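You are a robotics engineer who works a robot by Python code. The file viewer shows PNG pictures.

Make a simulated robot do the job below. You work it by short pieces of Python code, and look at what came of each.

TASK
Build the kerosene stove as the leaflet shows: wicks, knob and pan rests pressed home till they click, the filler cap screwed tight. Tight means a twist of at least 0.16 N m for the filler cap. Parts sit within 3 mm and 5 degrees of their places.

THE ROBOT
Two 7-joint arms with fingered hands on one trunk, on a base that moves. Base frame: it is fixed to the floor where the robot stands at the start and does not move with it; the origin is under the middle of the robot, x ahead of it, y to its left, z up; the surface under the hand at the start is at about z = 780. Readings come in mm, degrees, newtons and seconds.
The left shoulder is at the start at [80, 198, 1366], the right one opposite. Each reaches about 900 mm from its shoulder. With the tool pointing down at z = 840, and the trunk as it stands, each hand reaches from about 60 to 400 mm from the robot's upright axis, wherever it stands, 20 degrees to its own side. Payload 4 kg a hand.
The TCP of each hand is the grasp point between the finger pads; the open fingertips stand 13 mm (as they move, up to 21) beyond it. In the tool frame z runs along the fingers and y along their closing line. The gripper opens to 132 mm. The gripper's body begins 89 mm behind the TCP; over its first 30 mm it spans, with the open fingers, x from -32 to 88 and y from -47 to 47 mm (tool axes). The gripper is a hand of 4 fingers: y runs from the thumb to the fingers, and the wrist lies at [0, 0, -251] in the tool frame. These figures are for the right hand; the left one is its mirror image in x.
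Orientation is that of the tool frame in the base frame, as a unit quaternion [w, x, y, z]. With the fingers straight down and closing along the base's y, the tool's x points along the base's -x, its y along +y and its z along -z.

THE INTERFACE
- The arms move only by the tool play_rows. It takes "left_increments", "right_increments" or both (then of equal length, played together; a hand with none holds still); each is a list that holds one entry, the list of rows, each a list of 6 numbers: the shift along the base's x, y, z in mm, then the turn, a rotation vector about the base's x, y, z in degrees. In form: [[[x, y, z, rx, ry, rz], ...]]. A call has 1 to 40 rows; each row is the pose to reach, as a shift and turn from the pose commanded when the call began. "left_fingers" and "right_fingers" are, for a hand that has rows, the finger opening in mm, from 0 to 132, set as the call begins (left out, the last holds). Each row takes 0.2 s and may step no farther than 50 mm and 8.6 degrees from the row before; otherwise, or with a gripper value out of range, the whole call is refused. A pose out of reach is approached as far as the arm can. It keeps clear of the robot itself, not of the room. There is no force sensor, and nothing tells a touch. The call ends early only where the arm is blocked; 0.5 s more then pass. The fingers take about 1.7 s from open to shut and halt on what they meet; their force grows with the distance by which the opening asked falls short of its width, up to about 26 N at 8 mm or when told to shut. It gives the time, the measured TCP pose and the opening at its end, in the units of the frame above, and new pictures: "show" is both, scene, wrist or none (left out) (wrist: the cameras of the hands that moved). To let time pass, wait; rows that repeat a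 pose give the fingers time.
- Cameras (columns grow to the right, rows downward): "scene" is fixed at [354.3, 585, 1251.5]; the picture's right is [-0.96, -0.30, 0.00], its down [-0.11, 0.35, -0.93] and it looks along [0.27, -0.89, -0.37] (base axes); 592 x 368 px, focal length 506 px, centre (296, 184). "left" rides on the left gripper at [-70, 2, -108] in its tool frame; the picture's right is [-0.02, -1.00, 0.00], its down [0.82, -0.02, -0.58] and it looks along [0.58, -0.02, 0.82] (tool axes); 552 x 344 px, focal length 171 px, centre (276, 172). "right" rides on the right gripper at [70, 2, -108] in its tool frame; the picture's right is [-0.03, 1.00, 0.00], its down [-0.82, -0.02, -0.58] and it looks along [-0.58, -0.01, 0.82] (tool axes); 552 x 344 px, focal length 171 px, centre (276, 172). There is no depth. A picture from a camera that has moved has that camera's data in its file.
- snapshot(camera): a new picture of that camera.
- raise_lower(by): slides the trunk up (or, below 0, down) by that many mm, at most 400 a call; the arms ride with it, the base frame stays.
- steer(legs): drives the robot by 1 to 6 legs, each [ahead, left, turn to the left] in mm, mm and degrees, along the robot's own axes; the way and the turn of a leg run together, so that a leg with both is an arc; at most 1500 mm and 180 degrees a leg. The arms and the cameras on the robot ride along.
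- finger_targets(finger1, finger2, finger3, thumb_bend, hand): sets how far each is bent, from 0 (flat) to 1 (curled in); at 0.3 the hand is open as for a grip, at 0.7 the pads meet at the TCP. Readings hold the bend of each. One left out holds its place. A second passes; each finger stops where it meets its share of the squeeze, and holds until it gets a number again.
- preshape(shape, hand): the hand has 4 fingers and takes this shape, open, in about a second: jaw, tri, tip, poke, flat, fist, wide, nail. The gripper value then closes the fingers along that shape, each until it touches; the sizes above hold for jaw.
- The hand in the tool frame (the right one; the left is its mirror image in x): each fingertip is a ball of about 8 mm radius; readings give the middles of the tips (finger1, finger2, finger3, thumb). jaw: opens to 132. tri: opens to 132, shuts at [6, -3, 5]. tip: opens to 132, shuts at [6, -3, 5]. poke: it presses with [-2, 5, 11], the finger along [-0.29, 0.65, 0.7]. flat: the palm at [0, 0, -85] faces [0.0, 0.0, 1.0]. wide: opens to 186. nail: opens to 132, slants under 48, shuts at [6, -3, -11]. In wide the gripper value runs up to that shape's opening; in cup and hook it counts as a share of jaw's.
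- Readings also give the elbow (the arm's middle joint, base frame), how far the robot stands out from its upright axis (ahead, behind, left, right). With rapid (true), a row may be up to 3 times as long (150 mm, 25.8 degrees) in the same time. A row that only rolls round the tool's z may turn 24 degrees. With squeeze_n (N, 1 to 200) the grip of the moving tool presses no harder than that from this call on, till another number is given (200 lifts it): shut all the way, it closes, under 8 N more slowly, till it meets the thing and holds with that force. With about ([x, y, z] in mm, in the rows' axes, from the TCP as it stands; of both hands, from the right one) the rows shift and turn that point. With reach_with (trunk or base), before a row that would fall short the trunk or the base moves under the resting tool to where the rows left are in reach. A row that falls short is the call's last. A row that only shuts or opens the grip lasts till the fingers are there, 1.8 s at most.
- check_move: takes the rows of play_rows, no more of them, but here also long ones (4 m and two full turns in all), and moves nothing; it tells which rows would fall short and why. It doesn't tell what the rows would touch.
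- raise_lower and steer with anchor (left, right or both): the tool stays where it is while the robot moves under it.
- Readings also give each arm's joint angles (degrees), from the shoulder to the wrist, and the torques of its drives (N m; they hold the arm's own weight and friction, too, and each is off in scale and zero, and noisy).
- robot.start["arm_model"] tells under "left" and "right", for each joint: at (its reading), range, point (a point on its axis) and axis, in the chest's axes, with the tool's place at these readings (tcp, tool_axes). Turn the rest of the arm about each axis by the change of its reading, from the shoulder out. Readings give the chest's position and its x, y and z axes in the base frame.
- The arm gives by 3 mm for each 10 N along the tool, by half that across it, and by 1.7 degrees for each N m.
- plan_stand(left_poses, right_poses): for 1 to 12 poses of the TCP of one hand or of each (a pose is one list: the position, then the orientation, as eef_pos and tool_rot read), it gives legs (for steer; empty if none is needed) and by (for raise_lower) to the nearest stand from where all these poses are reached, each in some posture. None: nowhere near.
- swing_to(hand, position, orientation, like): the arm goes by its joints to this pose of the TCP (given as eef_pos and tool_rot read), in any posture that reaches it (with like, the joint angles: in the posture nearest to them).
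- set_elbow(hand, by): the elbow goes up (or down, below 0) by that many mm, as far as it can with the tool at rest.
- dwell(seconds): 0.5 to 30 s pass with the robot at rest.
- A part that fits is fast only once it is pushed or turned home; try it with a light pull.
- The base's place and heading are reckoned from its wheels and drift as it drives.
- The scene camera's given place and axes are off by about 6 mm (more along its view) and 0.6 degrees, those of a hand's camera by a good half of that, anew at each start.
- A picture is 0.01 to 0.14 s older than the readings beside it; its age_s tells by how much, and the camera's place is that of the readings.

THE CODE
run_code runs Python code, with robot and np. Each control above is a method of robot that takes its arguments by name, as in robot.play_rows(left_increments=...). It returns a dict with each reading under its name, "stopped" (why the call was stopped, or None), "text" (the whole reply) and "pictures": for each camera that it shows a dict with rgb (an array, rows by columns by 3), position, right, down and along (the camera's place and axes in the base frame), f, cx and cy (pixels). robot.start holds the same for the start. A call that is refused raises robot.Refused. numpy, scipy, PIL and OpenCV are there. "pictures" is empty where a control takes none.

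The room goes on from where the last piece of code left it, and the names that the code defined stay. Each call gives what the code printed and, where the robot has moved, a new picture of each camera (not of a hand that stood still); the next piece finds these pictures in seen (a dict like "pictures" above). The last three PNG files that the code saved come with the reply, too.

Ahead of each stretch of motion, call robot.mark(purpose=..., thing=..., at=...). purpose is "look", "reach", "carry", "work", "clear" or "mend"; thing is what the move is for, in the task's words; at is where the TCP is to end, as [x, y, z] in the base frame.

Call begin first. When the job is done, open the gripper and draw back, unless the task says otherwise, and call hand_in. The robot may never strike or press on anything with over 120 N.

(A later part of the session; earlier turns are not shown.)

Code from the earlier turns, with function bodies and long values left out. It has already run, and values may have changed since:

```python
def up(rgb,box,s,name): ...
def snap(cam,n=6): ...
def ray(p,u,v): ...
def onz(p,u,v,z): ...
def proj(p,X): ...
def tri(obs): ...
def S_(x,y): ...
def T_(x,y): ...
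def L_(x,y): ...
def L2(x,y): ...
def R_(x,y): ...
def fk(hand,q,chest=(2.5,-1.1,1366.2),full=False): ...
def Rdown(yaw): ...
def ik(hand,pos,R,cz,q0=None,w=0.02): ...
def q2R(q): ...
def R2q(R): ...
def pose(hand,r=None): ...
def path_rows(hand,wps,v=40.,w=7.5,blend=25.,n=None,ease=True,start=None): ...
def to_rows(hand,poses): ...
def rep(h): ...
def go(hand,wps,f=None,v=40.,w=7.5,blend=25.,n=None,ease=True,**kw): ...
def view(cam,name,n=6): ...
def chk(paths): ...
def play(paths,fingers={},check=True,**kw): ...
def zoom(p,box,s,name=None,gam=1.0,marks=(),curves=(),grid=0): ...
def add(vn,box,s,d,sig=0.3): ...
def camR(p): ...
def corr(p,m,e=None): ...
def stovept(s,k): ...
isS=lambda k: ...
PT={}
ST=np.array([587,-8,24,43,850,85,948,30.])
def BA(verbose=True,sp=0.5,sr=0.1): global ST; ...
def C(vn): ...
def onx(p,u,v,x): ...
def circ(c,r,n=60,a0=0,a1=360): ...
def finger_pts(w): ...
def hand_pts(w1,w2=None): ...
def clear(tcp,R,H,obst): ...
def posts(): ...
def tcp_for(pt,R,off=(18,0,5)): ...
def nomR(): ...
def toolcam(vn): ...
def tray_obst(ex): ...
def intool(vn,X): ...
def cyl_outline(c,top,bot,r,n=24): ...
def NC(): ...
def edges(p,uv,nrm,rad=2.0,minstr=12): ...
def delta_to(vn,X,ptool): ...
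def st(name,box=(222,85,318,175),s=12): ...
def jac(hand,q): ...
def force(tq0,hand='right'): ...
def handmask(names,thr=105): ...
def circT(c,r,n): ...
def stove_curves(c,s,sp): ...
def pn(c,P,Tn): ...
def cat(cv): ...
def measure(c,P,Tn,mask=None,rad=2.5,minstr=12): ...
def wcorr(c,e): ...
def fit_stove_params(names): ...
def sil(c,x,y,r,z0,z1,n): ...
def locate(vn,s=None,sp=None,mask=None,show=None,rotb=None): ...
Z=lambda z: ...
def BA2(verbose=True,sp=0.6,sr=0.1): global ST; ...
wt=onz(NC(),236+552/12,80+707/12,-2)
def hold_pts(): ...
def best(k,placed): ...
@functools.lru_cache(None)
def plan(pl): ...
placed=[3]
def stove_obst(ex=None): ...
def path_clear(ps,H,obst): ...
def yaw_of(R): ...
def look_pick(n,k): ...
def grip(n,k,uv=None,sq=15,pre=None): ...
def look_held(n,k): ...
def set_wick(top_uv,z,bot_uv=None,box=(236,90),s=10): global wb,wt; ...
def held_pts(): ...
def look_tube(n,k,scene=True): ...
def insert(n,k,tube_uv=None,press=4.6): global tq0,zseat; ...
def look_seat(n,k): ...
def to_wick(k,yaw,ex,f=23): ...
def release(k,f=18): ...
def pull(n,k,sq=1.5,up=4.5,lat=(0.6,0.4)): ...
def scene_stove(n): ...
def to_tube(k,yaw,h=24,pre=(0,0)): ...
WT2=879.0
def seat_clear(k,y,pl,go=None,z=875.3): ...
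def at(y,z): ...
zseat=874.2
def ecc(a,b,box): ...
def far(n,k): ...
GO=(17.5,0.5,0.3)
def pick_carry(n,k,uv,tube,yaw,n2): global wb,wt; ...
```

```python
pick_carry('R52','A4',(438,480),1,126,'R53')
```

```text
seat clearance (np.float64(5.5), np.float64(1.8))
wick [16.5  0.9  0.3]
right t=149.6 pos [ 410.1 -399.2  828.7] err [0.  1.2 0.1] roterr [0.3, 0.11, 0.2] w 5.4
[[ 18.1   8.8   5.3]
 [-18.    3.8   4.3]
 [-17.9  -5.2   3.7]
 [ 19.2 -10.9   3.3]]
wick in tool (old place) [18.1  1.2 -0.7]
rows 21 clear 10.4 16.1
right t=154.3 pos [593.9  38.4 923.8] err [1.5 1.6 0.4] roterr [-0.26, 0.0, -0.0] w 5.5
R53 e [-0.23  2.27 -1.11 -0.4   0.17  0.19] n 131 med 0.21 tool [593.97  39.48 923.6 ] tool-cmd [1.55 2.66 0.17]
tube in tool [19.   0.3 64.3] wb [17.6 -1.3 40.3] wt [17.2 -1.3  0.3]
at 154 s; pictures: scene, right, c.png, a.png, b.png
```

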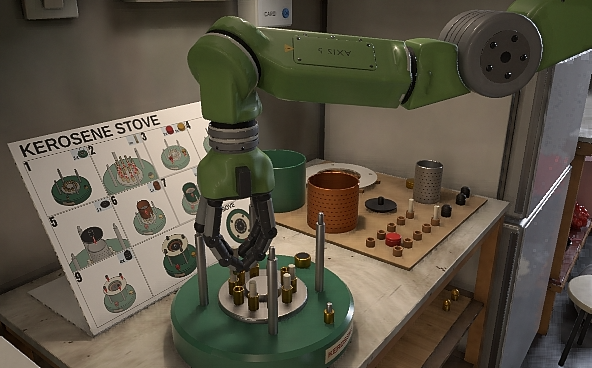

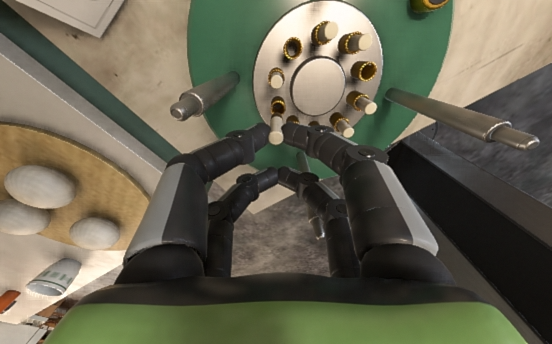

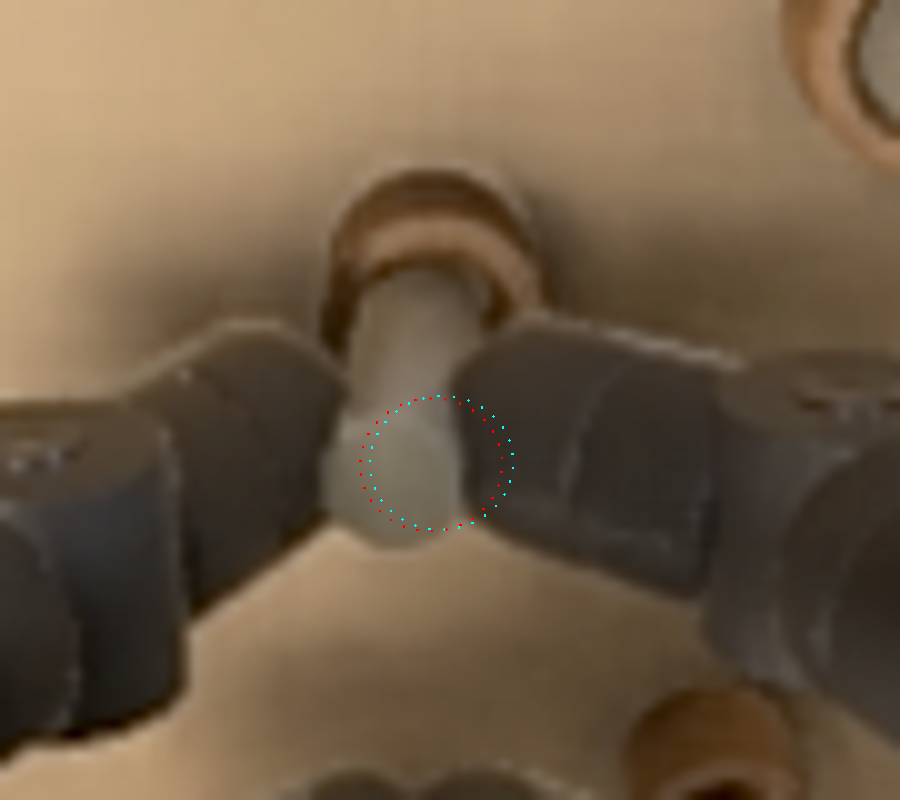

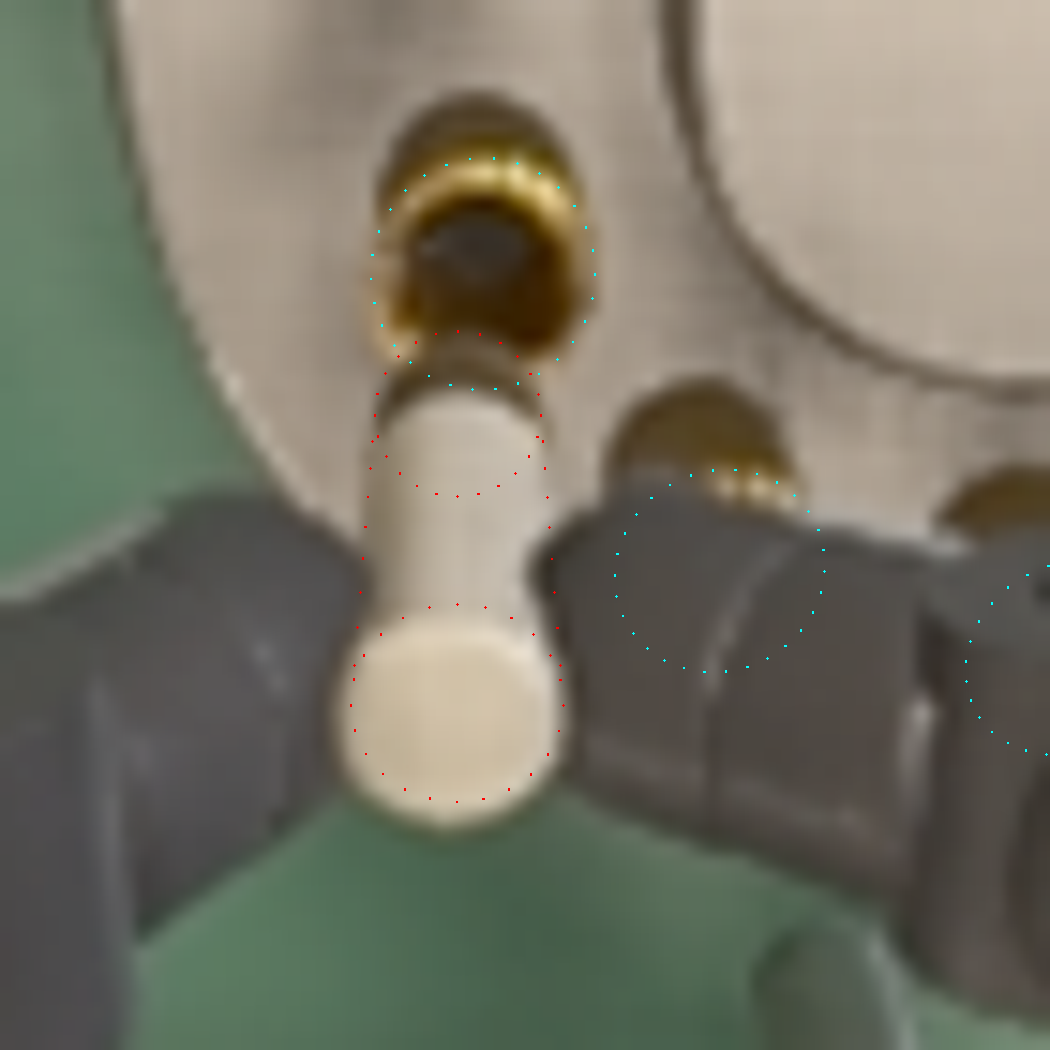

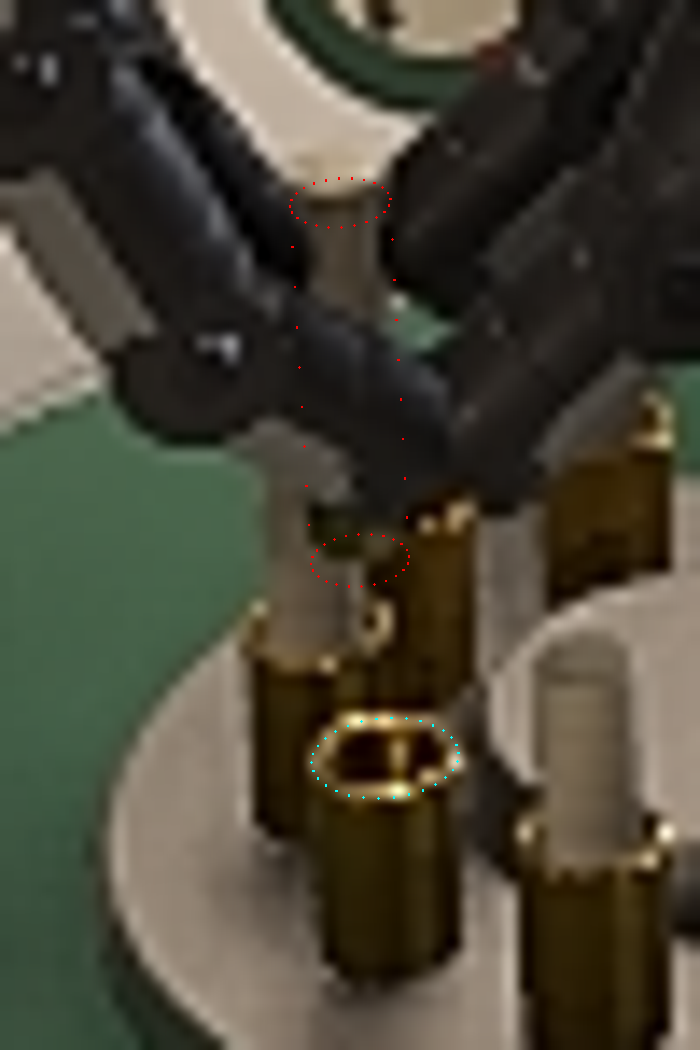

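```python
set_wick((450,726),0.0,(460,413),(246,90),15)
def tight(k,y,z=877.):
    t=stovept(ST,'t%d'%k); R=Rdown(y); tcp=np.r_[(t-R@wt)[:2],z]
    H=hand_pts(4,-4); H[H[:,0]>0,1]+=wt[1]
    return y,round(float(clear(tcp,R,H,posts())),1),{j:round(float(clear(tcp,R,H,[(*stovept(ST,'t%d'%j)[:2],WT2,5)])),1) for j in [(k+d)%10 for d in(-2,-1,1,2)] if j in placed}
for y in range(120,134,2): print(tight(1,y))
```

```text
wt [16.4 -1.6  0. ] wb [17.9 -1.2 40. ]
(120, 0.6, {0: 11.9, 2: 2.4, 3: 11.3})
(122, 1.9, {0: 12.2, 2: 1.7, 3: 10.1})
(124, 3.3, {0: 12.6, 2: 1.0, 3: 9.0})
(126, 4.7, {0: 12.9, 2: 0.4, 3: 7.9})
(128, 6.1, {0: 13.3, 2: -0.2, 3: 6.8})
(130, 7.5, {0: 13.2, 2: -0.8, 3: 5.9})
(132, 8.9, {0: 12.8, 2: -1.3, 3: 5.0})
at 154 s; pictures: none, as the robot has not moved
```

```python
insert('R53',1,(482,277),press=6.8); look_seat('R54',1)
```

```text
pick-model [0. 0. 0.]
shift [ -0.6  -2.  -24.2] [ -0.4  -3.9 -45.7]
right t=156.8 pos [592.8  36.5 874.8] err [0.8 3.6 3.8] roterr [-0.11, -0.46, -0.0] w 6.0
R54 e [-0.04  0.78 -1.12 -0.33 -0.06  0.19] n 113 med 0.21 tool [593.05  35.99 875.3 ] tool-cmd [1.04 3.04 4.32]
force (array([-1.9,  1.9,  8.6]), 7.953892740919127) wick top if unslipped [604.1  23.7 875.4] tube [604.5  23.3 859.4] [[18.3, 8.2, 4.7], [-18.0, 3.8, 4.3], [-17.9, -5.2, 3.7], [17.7, -10.6, 3.8]]
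at 157 s; pictures: scene, right, a.png
```

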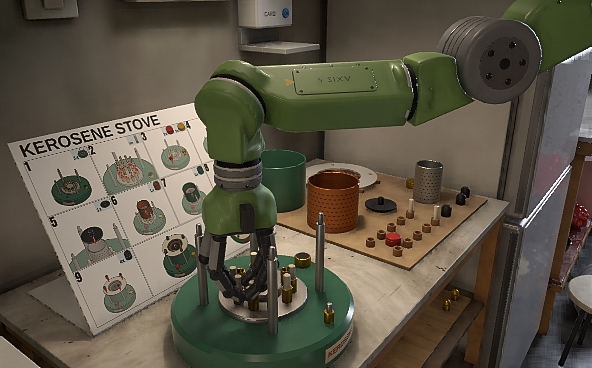

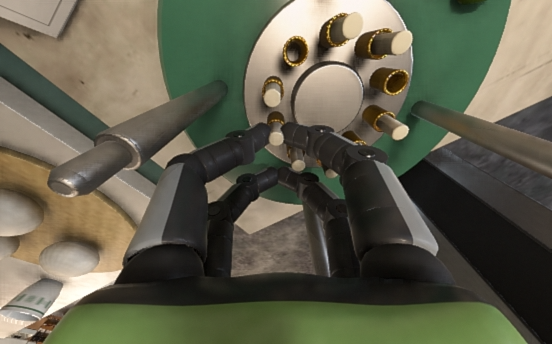

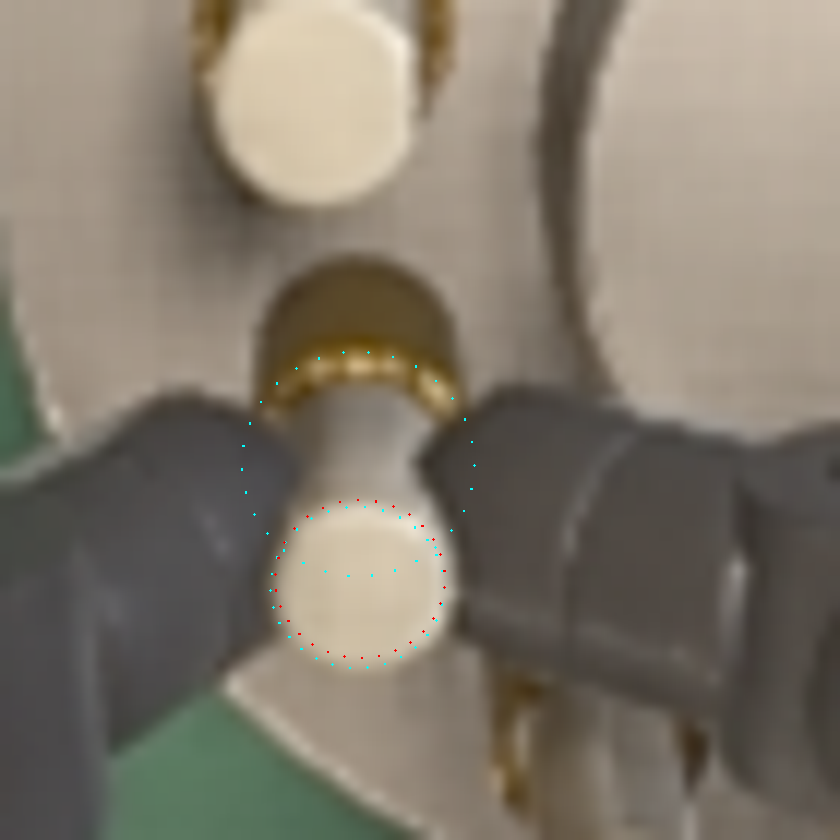

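```python
zseat-=1.2
pull('R55',1,sq=1.7,up=6,lat=(0.2,0.6))
```

```text
right t=158.5 pos [593.4  34.4 880.7] err [ 1.2  0.9 -1.1] roterr [-0.05, -0.1, -0.1] w 3.6
R55 e [ 0.73  1.75 -0.58 -0.38  0.07  0.13] n 112 med 0.19 tool [593.18  34.6  880.24] tool-cmd [ 0.96  1.06 -1.54]
force (array([ 0.5,  1.7, -2.5]), -1.3512616479909927) wick top if unslipped [604.2  22.4 880.3] tube [604.5  23.3 859.4] [[17.8, 9.2, 5.1], [-17.7, 4.8, 6.2], [-17.1, -8.0, 5.2], [18.4, -14.1, 6.2]]
at 159 s; pictures: scene, right, a.png
```

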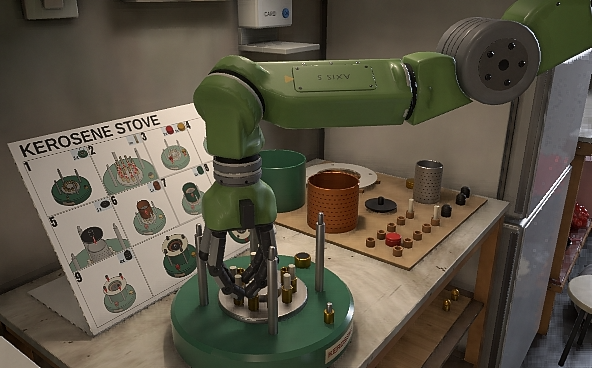

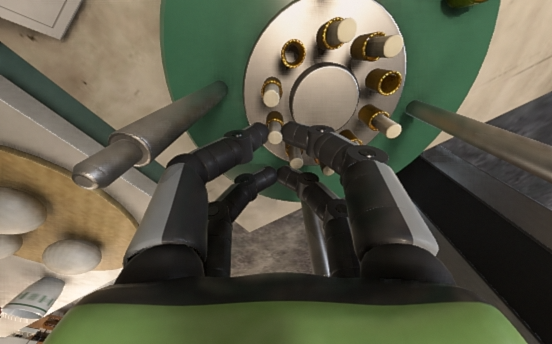

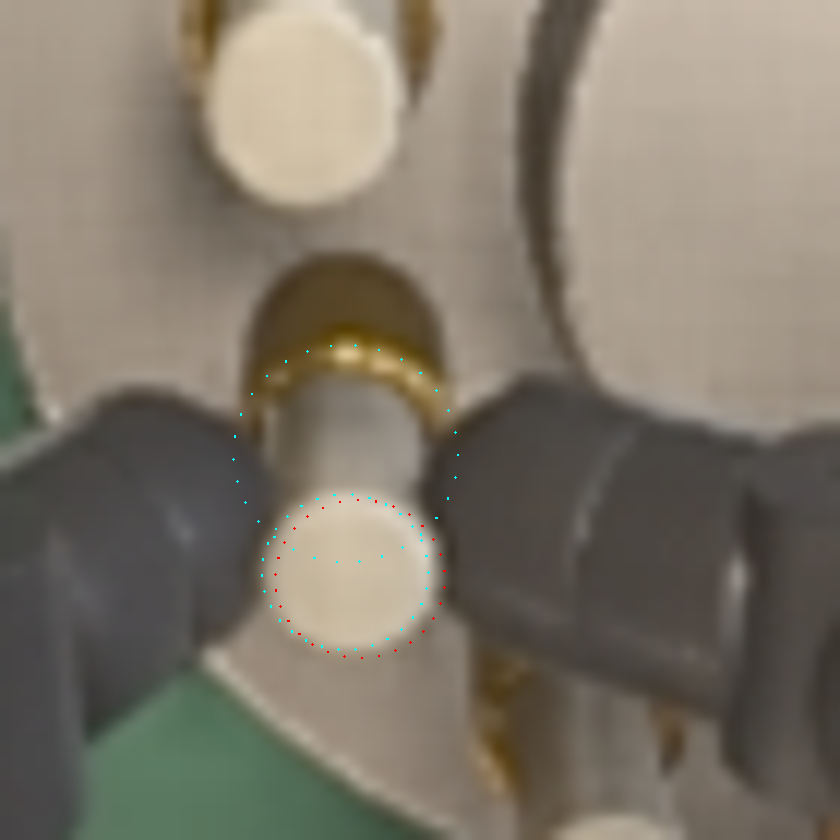

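```python
GO=(17.2,0.3,0.8)
print([ (y,round(clear(tcp_for(PT['B5'],Rdown(y),GO),Rdown(y),hand_pts(23),tray_obst('B5')))) for y in range(50,130,10)])
release(1,14); to_wick('B5',85,1,f=22); look_pick('R56','B5')
```

```text
[(50, 18), (60, 17), (70, 16), (80, 17), (90, 20), (100, 23), (110, 27), (120, 28)]
right t=161.1 pos [594.   35.2 891.5] err [ 1.8  1.7 -0.3] roterr [-0.21, -0.15, -0.1] w 12.3
rows 20 clear 3.7 18.0
right t=166.2 pos [ 354.2 -416.1  830.6] err [ 0.1 -0.5  1.4] roterr [0.0, 0.0, 0.22] w 19.9
wick in tool [16.3  0.4  1.2]
at 166 s; pictures: scene, right, a.png
```

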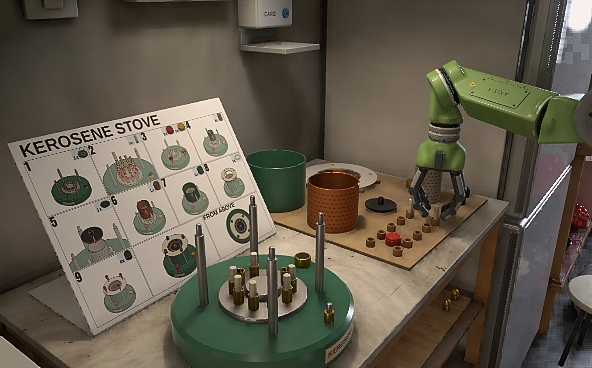

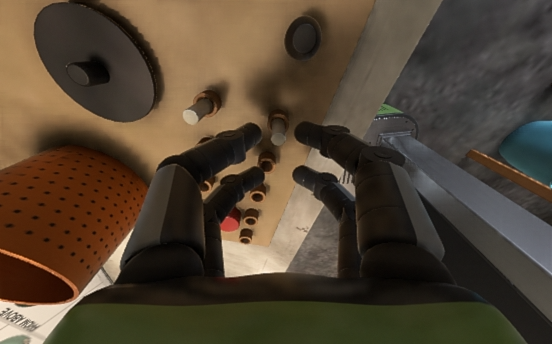

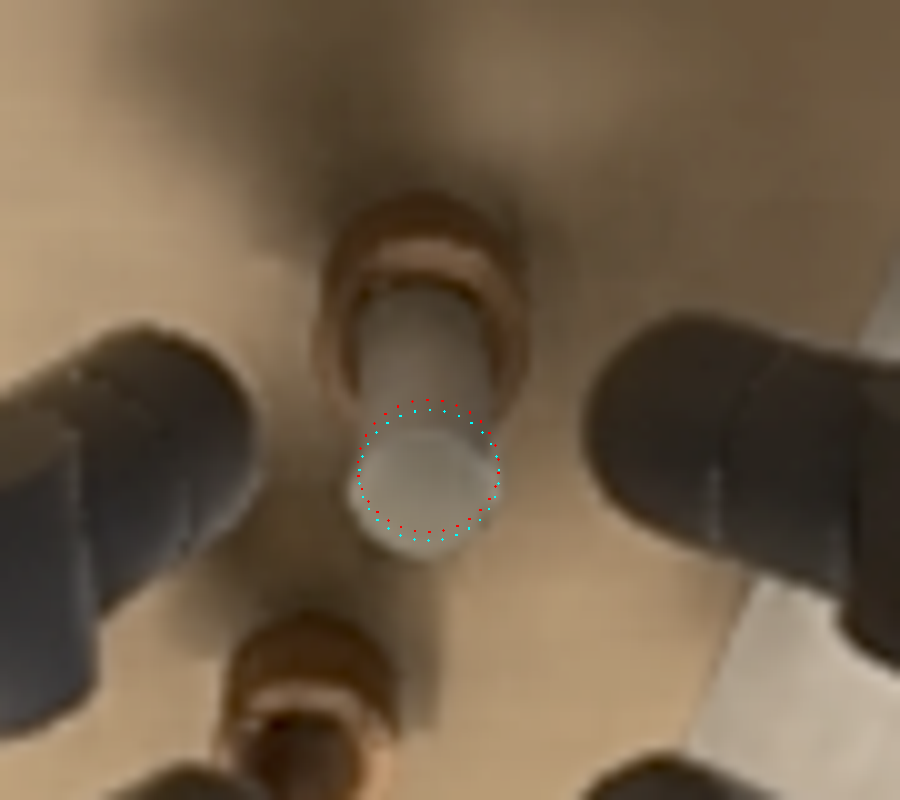

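```python
pick_carry('R56','B5',(425,493),9,47,'R57')
```

```text
seat clearance (np.float64(10.7), np.float64(3.5))
wick [15.3  0.   0.8]
right t=167.7 pos [ 354.6 -413.9  830.7] err [0.1 0.3 1.6] roterr [0.08, -0.08, 0.22] w 1.9
[[ 18.6  12.    5. ]
 [-18.4   4.2   4. ]
 [-17.5  -6.7   3.8]
 [ 17.4  -8.    4.9]]
wick in tool (old place) [18.1  0.6  1.4]
rows 22 clear 10.7 26.3
right t=173.2 pos [634.4 -12.9 924. ] err [ 0.1 -1.2  0.1] roterr [0.3, -0.12, 0.13] w 1.5
R57 e [-1.2   0.64  0.6   0.02  0.04 -0.04] n 141 med 0.11 tool [634.26 -12.72 924.58] tool-cmd [-0.05 -1.05  0.65]
tube in tool [16.1  1.7 65.1] wb [17.1  1.8 40.8] wt [16.7  1.8  0.8]
at 173 s; pictures: scene, right, c.png, a.png, b.png
```

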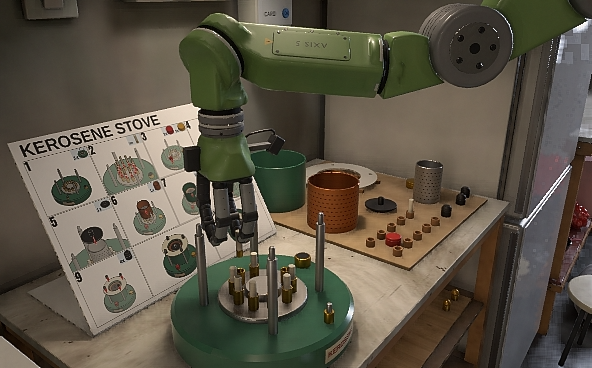

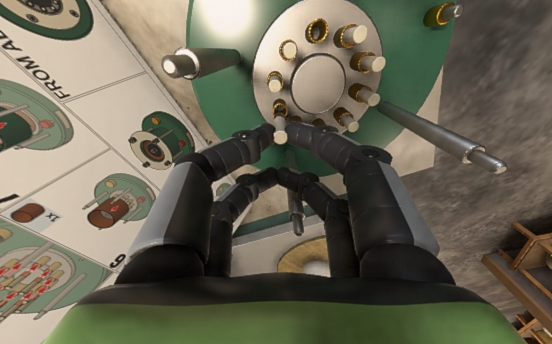

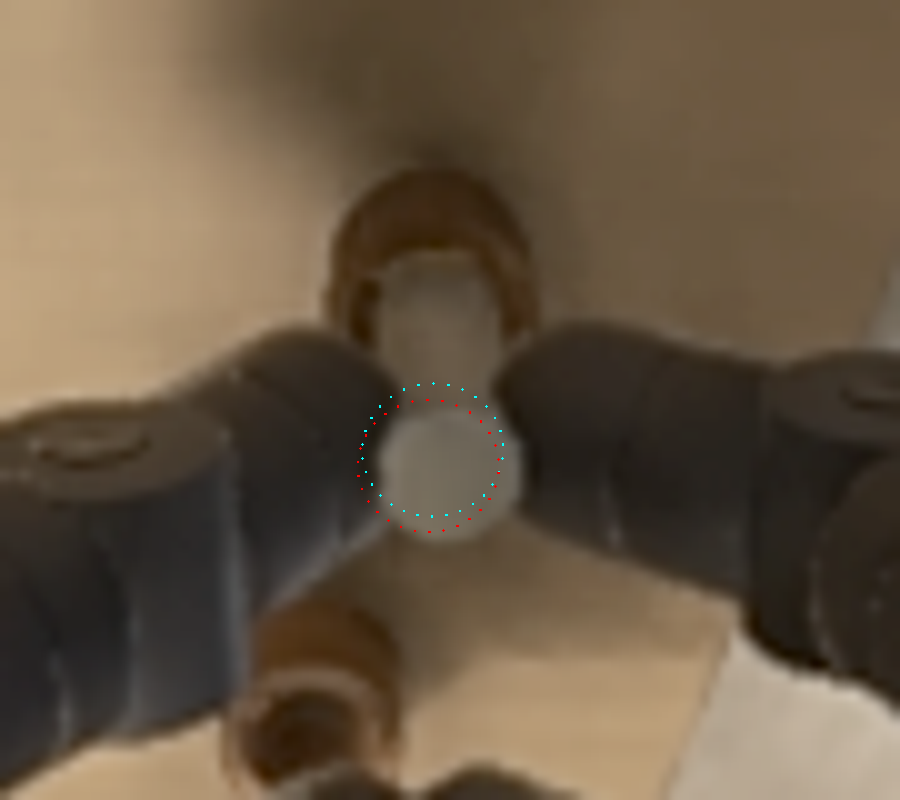

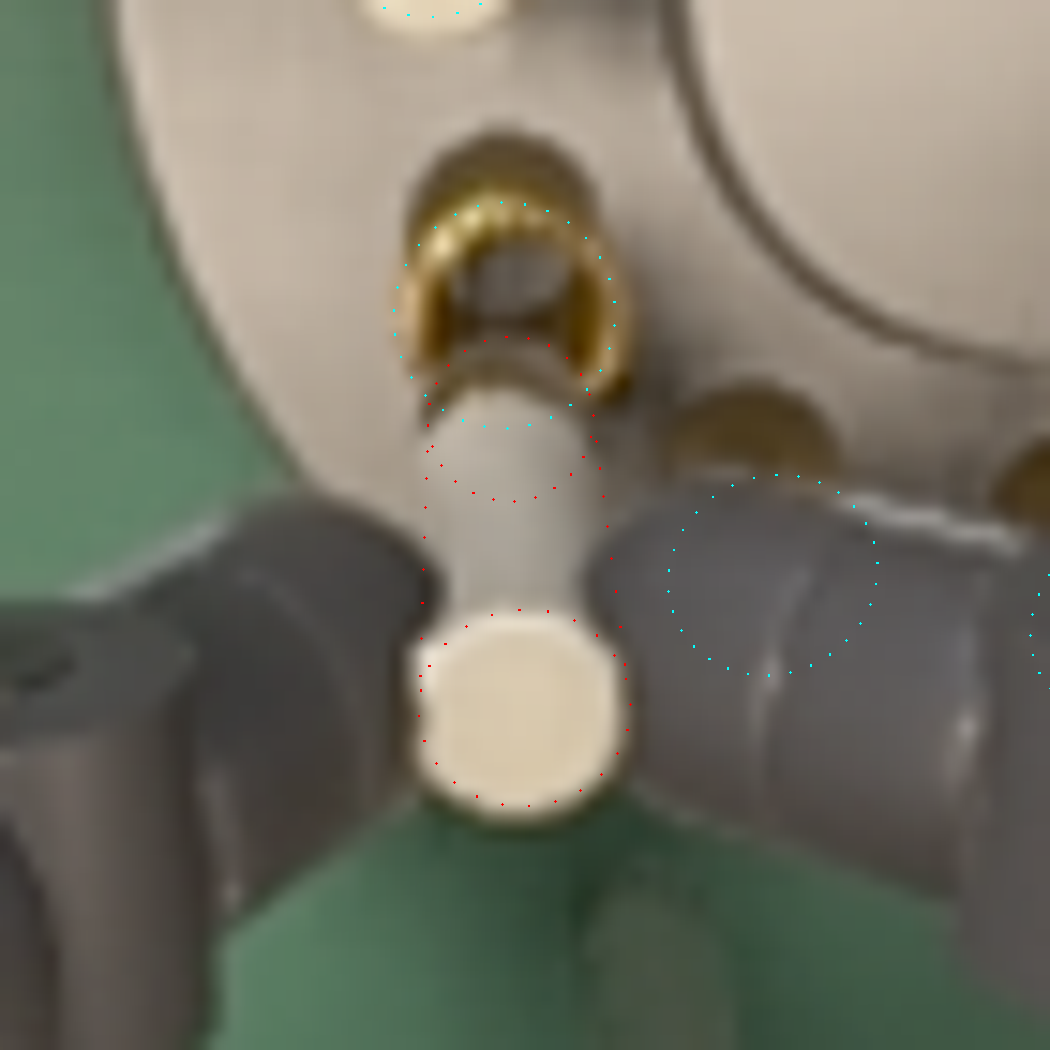

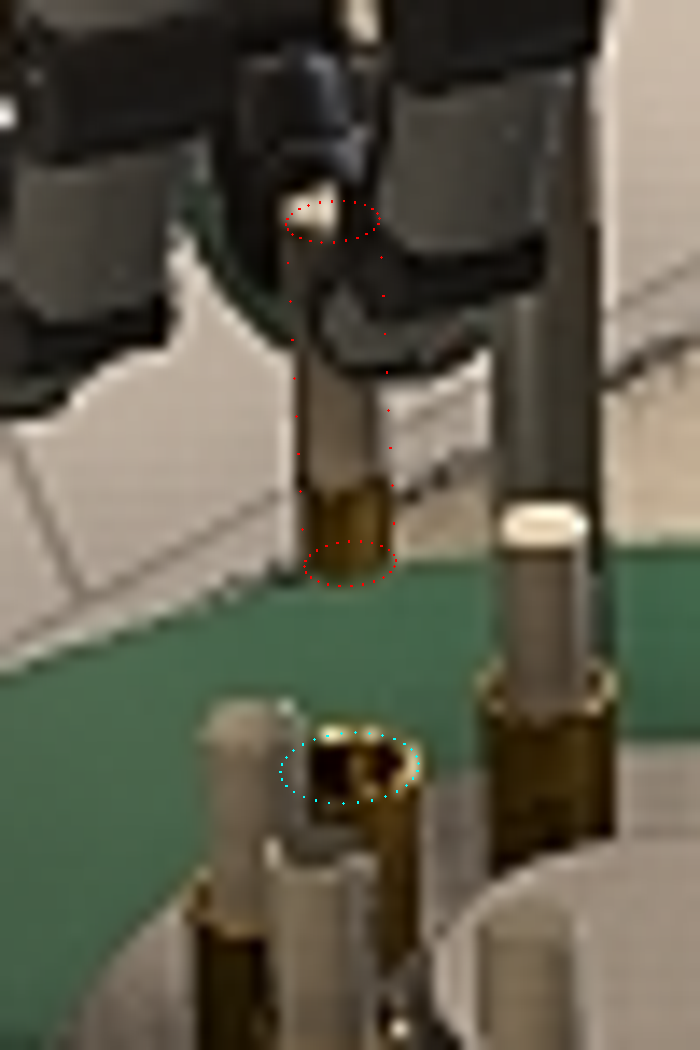

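```python
set_wick((518,714),0.8,(506,415),(246,90),15); print(tight(9,47))
insert('R57',9,(510,312),press=7.3); look_seat('R58',9)
```

```text
wt [16.6  1.5  0.8] wb [17.5  1.5 40.8]
(47, 11.3, {7: 34.5, 8: 11.9, 0: 3.4, 1: 14.3})
pick-model [-0.5 -0.   0. ]
shift [  0.2   1.2 -24.3] [ -0.4   0.8 -45.7]
right t=175.7 pos [635.9 -11.3 878. ] err [ 2.  -0.4  7.1] roterr [0.2, -0.16, 0.13] w 2.1
R58 e [-1.89 -0.12 -0.34  0.    0.05  0.12] n 112 med 0.11 tool [635.08 -11.24 877.76] tool-cmd [ 1.19 -0.37  6.84]
force (array([-4.8, -2.1, 13. ]), 8.298149712016698) wick top if unslipped [622.8 -22.4 876.9] tube [622.  -23.  859.4] [[18.6, 11.4, 5.5], [-18.4, 4.2, 4.0], [-17.5, -6.7, 3.8], [17.4, -8.0, 4.9]]
at 176 s; pictures: scene, right, a.png
```

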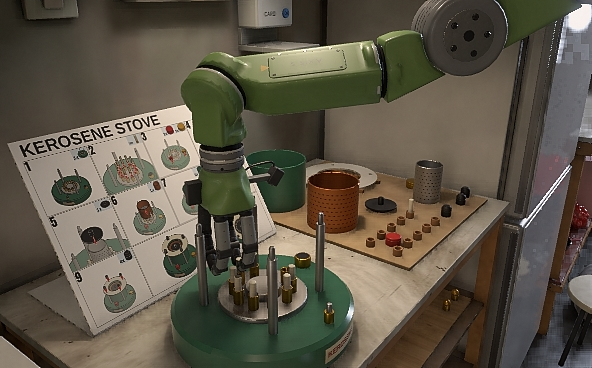

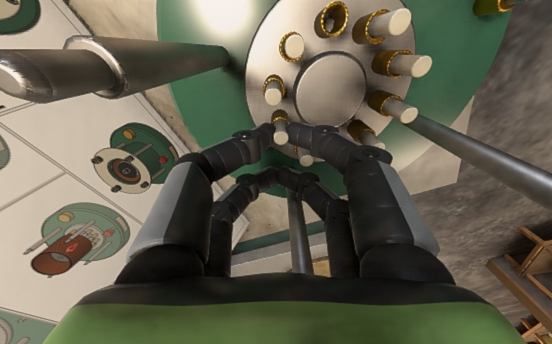

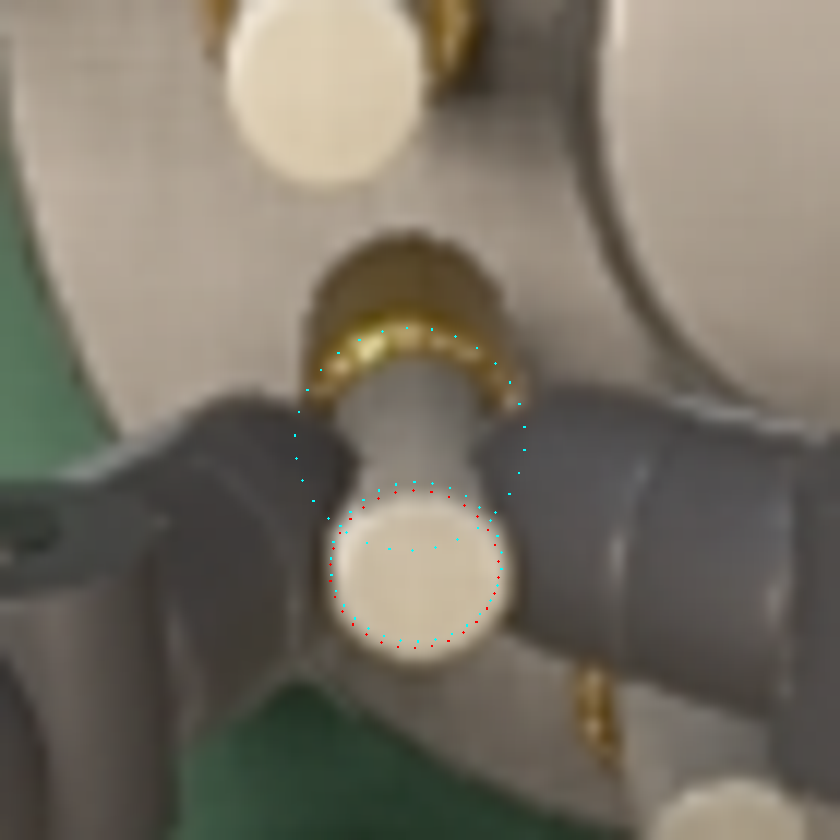

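```python
pull('R59',9,sq=1.7,up=5.5,lat=(0.2,0.2))
```

```text
right t=177.3 pos [634.6 -11.  880.9] err [ 0.5 -0.3 -2. ] roterr [0.0, 0.0, 0.13] w 0.7
R59 e [-0.43  0.08 -0.04  0.01  0.1  -0.04] n 116 med 0.12 tool [634.48 -11.26 881.  ] tool-cmd [ 0.39 -0.59 -1.92]
force (array([ 1.6,  1.2, -2.9]), -1.4186523569479415) wick top if unslipped [622.1 -22.4 880.2] tube [622.  -23.  859.4] [[17.9, 13.1, 5.4], [-17.7, 5.8, 4.8], [-17.5, -7.4, 4.1], [17.6, -9.7, 5.5]]
at 177 s; pictures: scene, right, a.png
```

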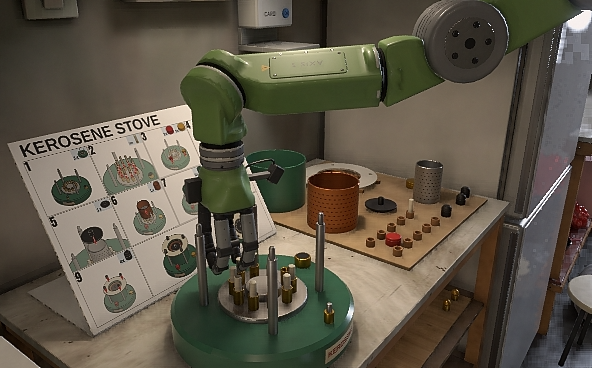

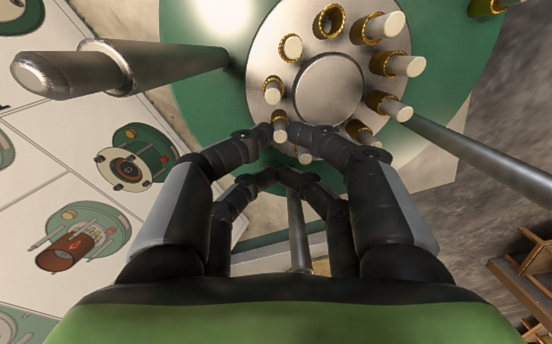

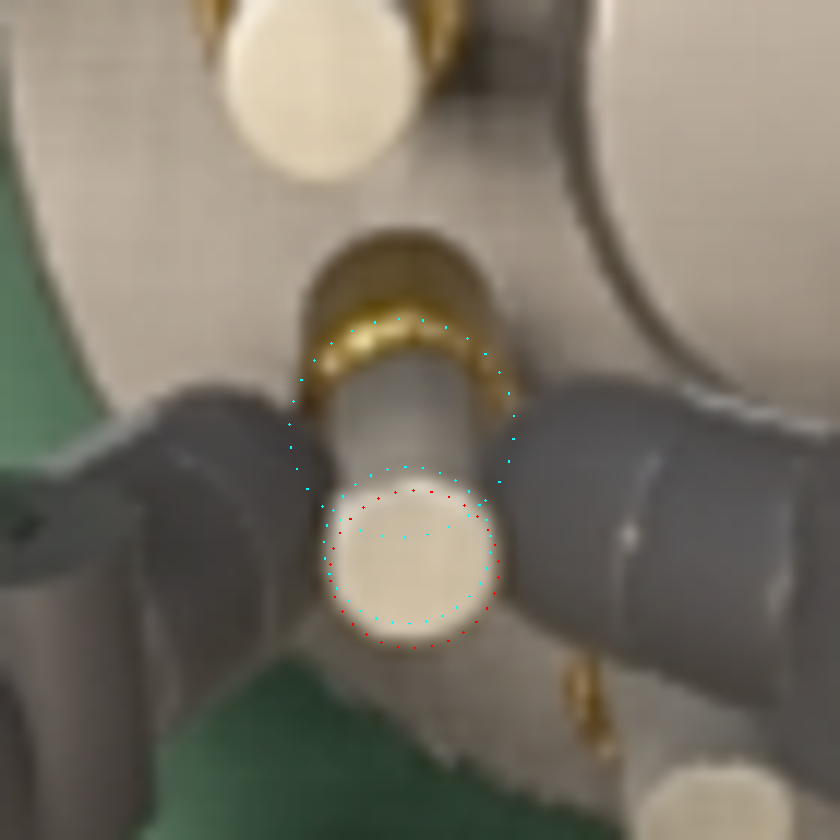

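```python
print([ (y,round(clear(tcp_for(PT['A5'],Rdown(y),GO),Rdown(y),hand_pts(23),tray_obst('A5')))) for y in range(-30,40,10)])
release(9,15); to_wick('A5',-5,9,f=22); look_pick('R60','A5')
```

```text
[(-30, 27), (-20, 34), (-10, 33), (0, 34), (10, 37), (20, 42), (30, 48)]
right t=179.4 pos [635.7 -10.1 893. ] err [1.6 0.6 0.1] roterr [0.05, -0.11, 0.13] w 16.8
rows 20 clear 11.4 33.3
right t=183.9 pos [ 423.5 -456.8  830.1] err [ 0.  -1.   1.1] roterr [0.0, 0.11, -0.16] w 23.0
wick in tool [15.8  1.2  0.2]
at 184 s; pictures: scene, right, a.png
```

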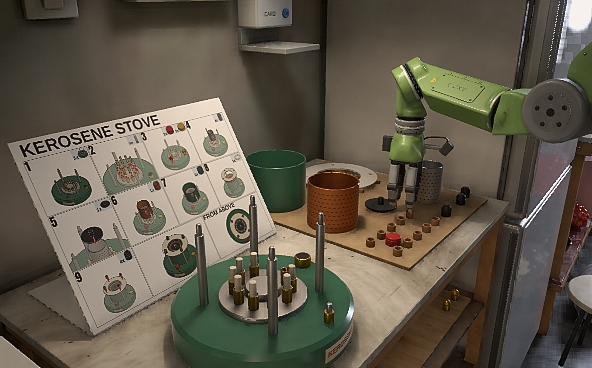

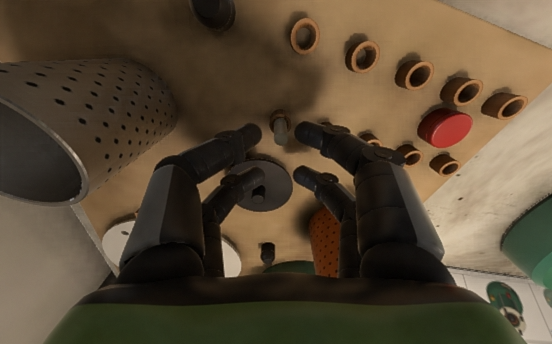

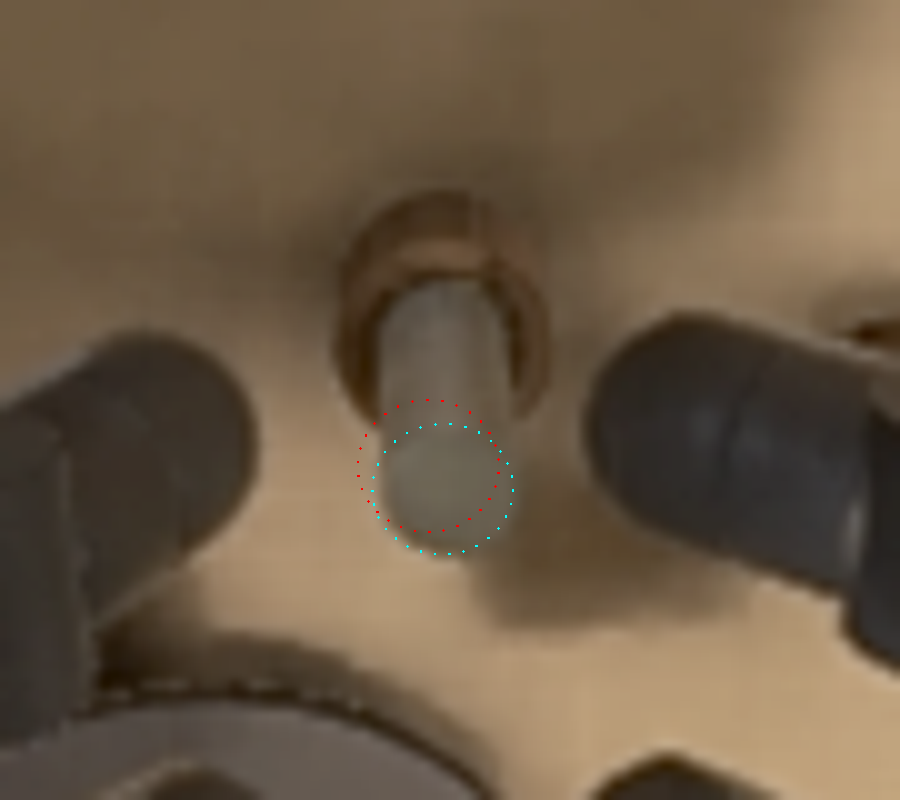

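```python
GO=(17.2,1.2,0.8)
pick_carry('R60','A5',(448,489),6,-54,'R61')
```

```text
seat clearance (np.float64(5.1), np.float64(1.7))
wick [15.6  1.6  0.8]
right t=186.0 pos [ 424.5 -455.   829.7] err [-0.2  0.5  0.7] roterr [-0.11, 0.12, -0.16] w 4.5
[[ 18.4   9.    5.5]
 [-18.    4.5   3.6]
 [-17.7  -6.3   4. ]
 [ 17.9 -11.2   5.7]]
wick in tool (old place) [17.8  0.2  1.5]
rows 20 clear 10.1 38.8
right t=190.9 pos [569.4 -59.3 924.5] err [0.6 0.9 0.6] roterr [-0.15, -0.05, 0.25] w 4.6
R61 e [-0.74 -0.32 -0.52  0.13 -0.2   0.24] n 138 med 0.19 tool [568.65 -58.5  924.23] tool-cmd [-0.13  1.73  0.3 ]
tube in tool [15.8 -1.9 64.7] wb [17.2 -1.3 40.8] wt [16.8 -1.3  0.8]
at 191 s; pictures: scene, right, c.png, a.png, b.png
```

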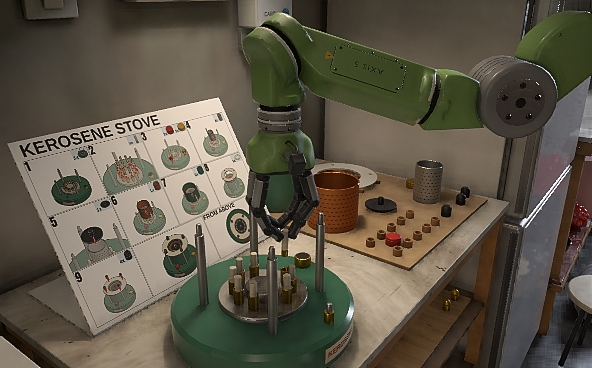

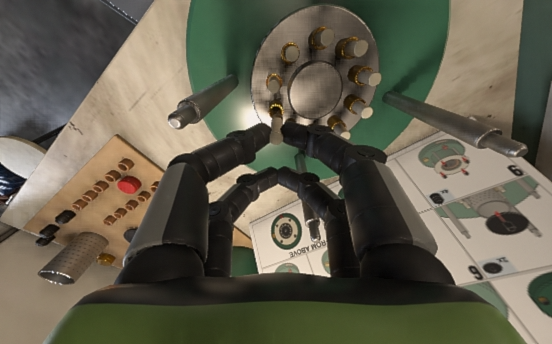

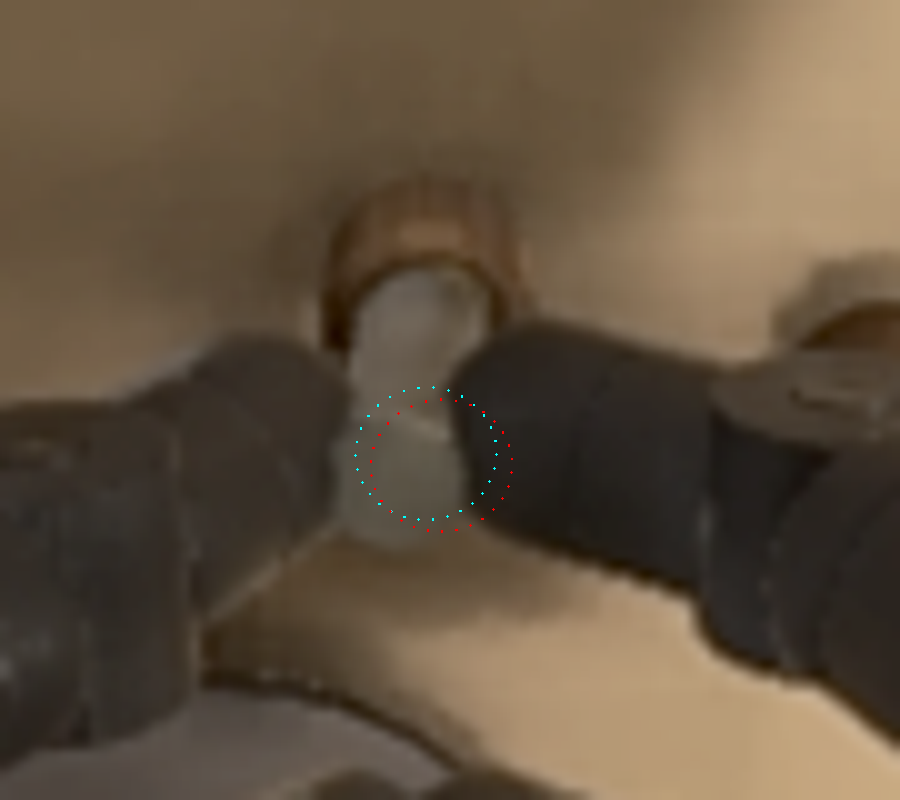

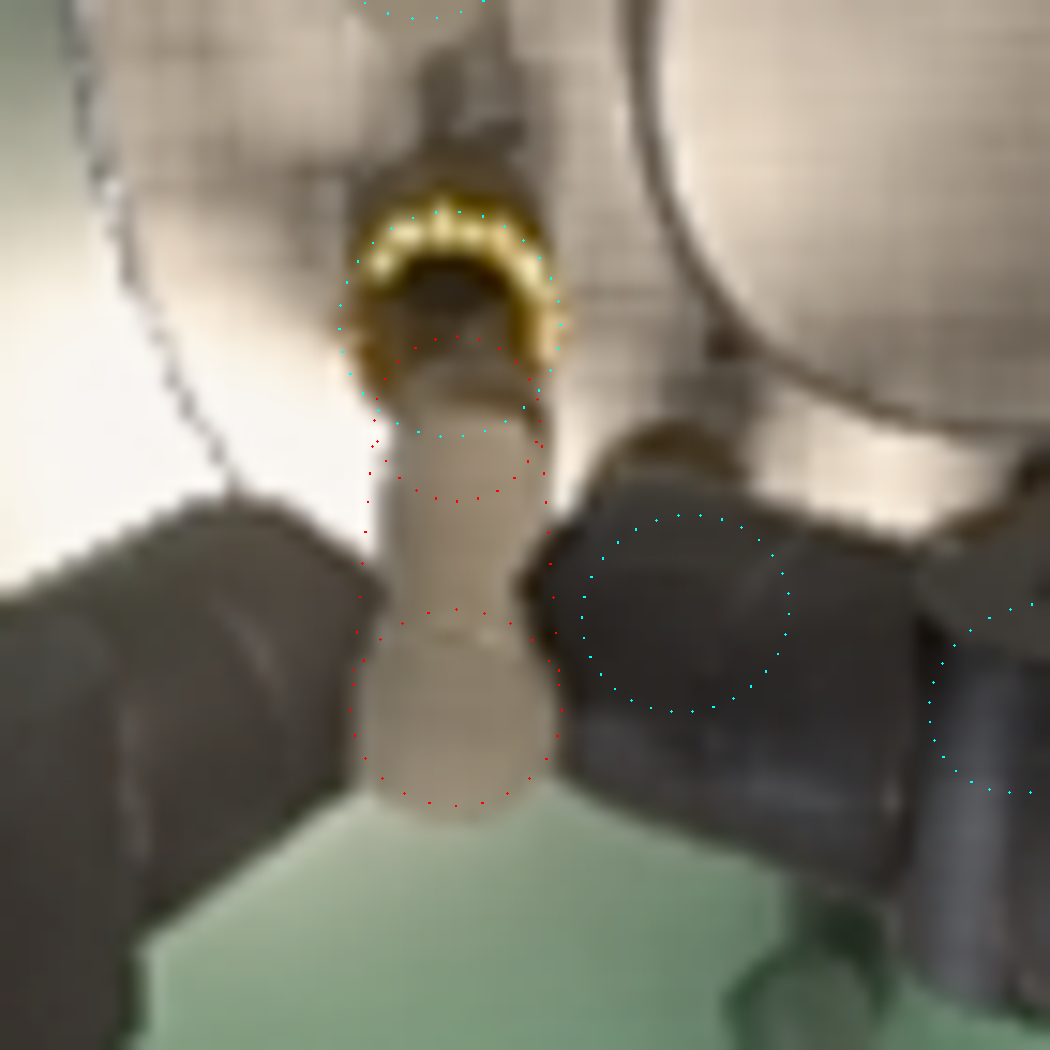

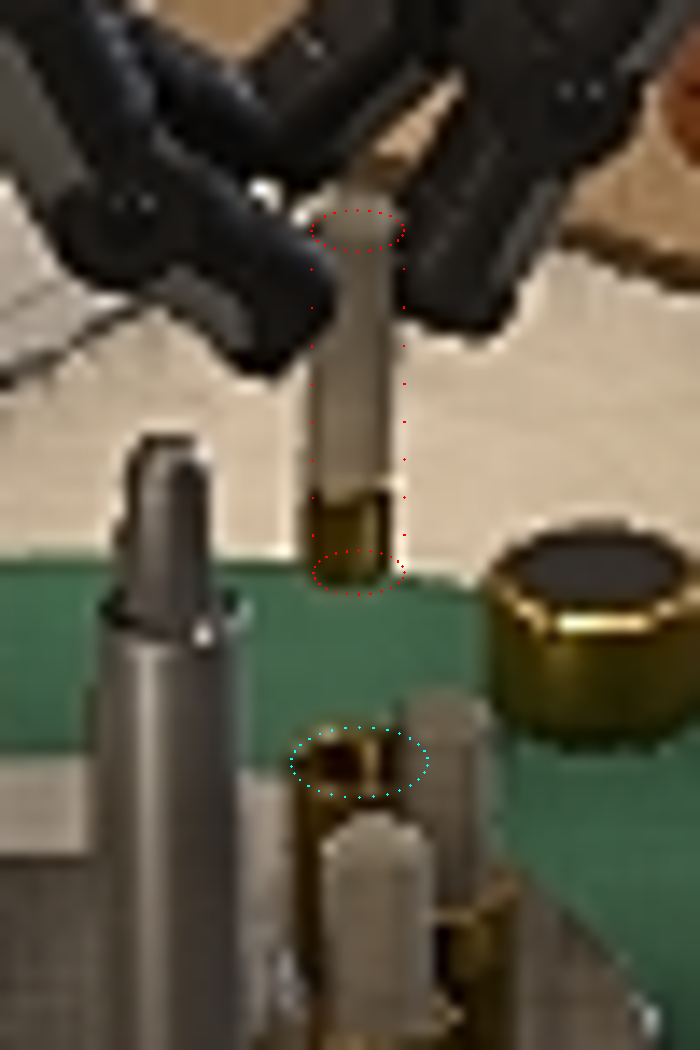

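```python
set_wick((456,725),0.5,(466,425),(246,90),15); print(tight(6,-54))
insert('R61',6,(452,324),press=7.3); look_seat('R62',6)
```

```text
wt [16.2 -1.4  0.5] wb [17.  -0.8 40.5]
(-54, 4.5, {4: 32.3, 5: 12.8, 7: 0.2, 8: 8.0})
pick-model [0.  0.2 0. ]
shift [  0.1  -1.5 -24.2] [  0.3  -0.6 -45.6]
right t=193.4 pos [569.3 -60.9 876.6] err [ 0.2 -0.1  5.6] roterr [0.1, -0.05, -0.0] w 4.7
R62 e [ 0.01 -0.34 -1.41  0.12  0.    0.2 ] n 118 med 0.12 tool [569.55 -59.95 877.08] tool-cmd [0.43 0.9  6.07]
force (array([-4.2, -0.7, 13.1]), 9.604043177856767) wick top if unslipped [558.8 -47.7 876.5] tube [558.3 -47.1 859.4] [[18.1, 8.4, 5.1], [-18.0, 4.5, 3.6], [-17.7, -6.3, 4.0], [17.9, -11.0, 3.5]]
at 193 s; pictures: scene, right, a.png
```

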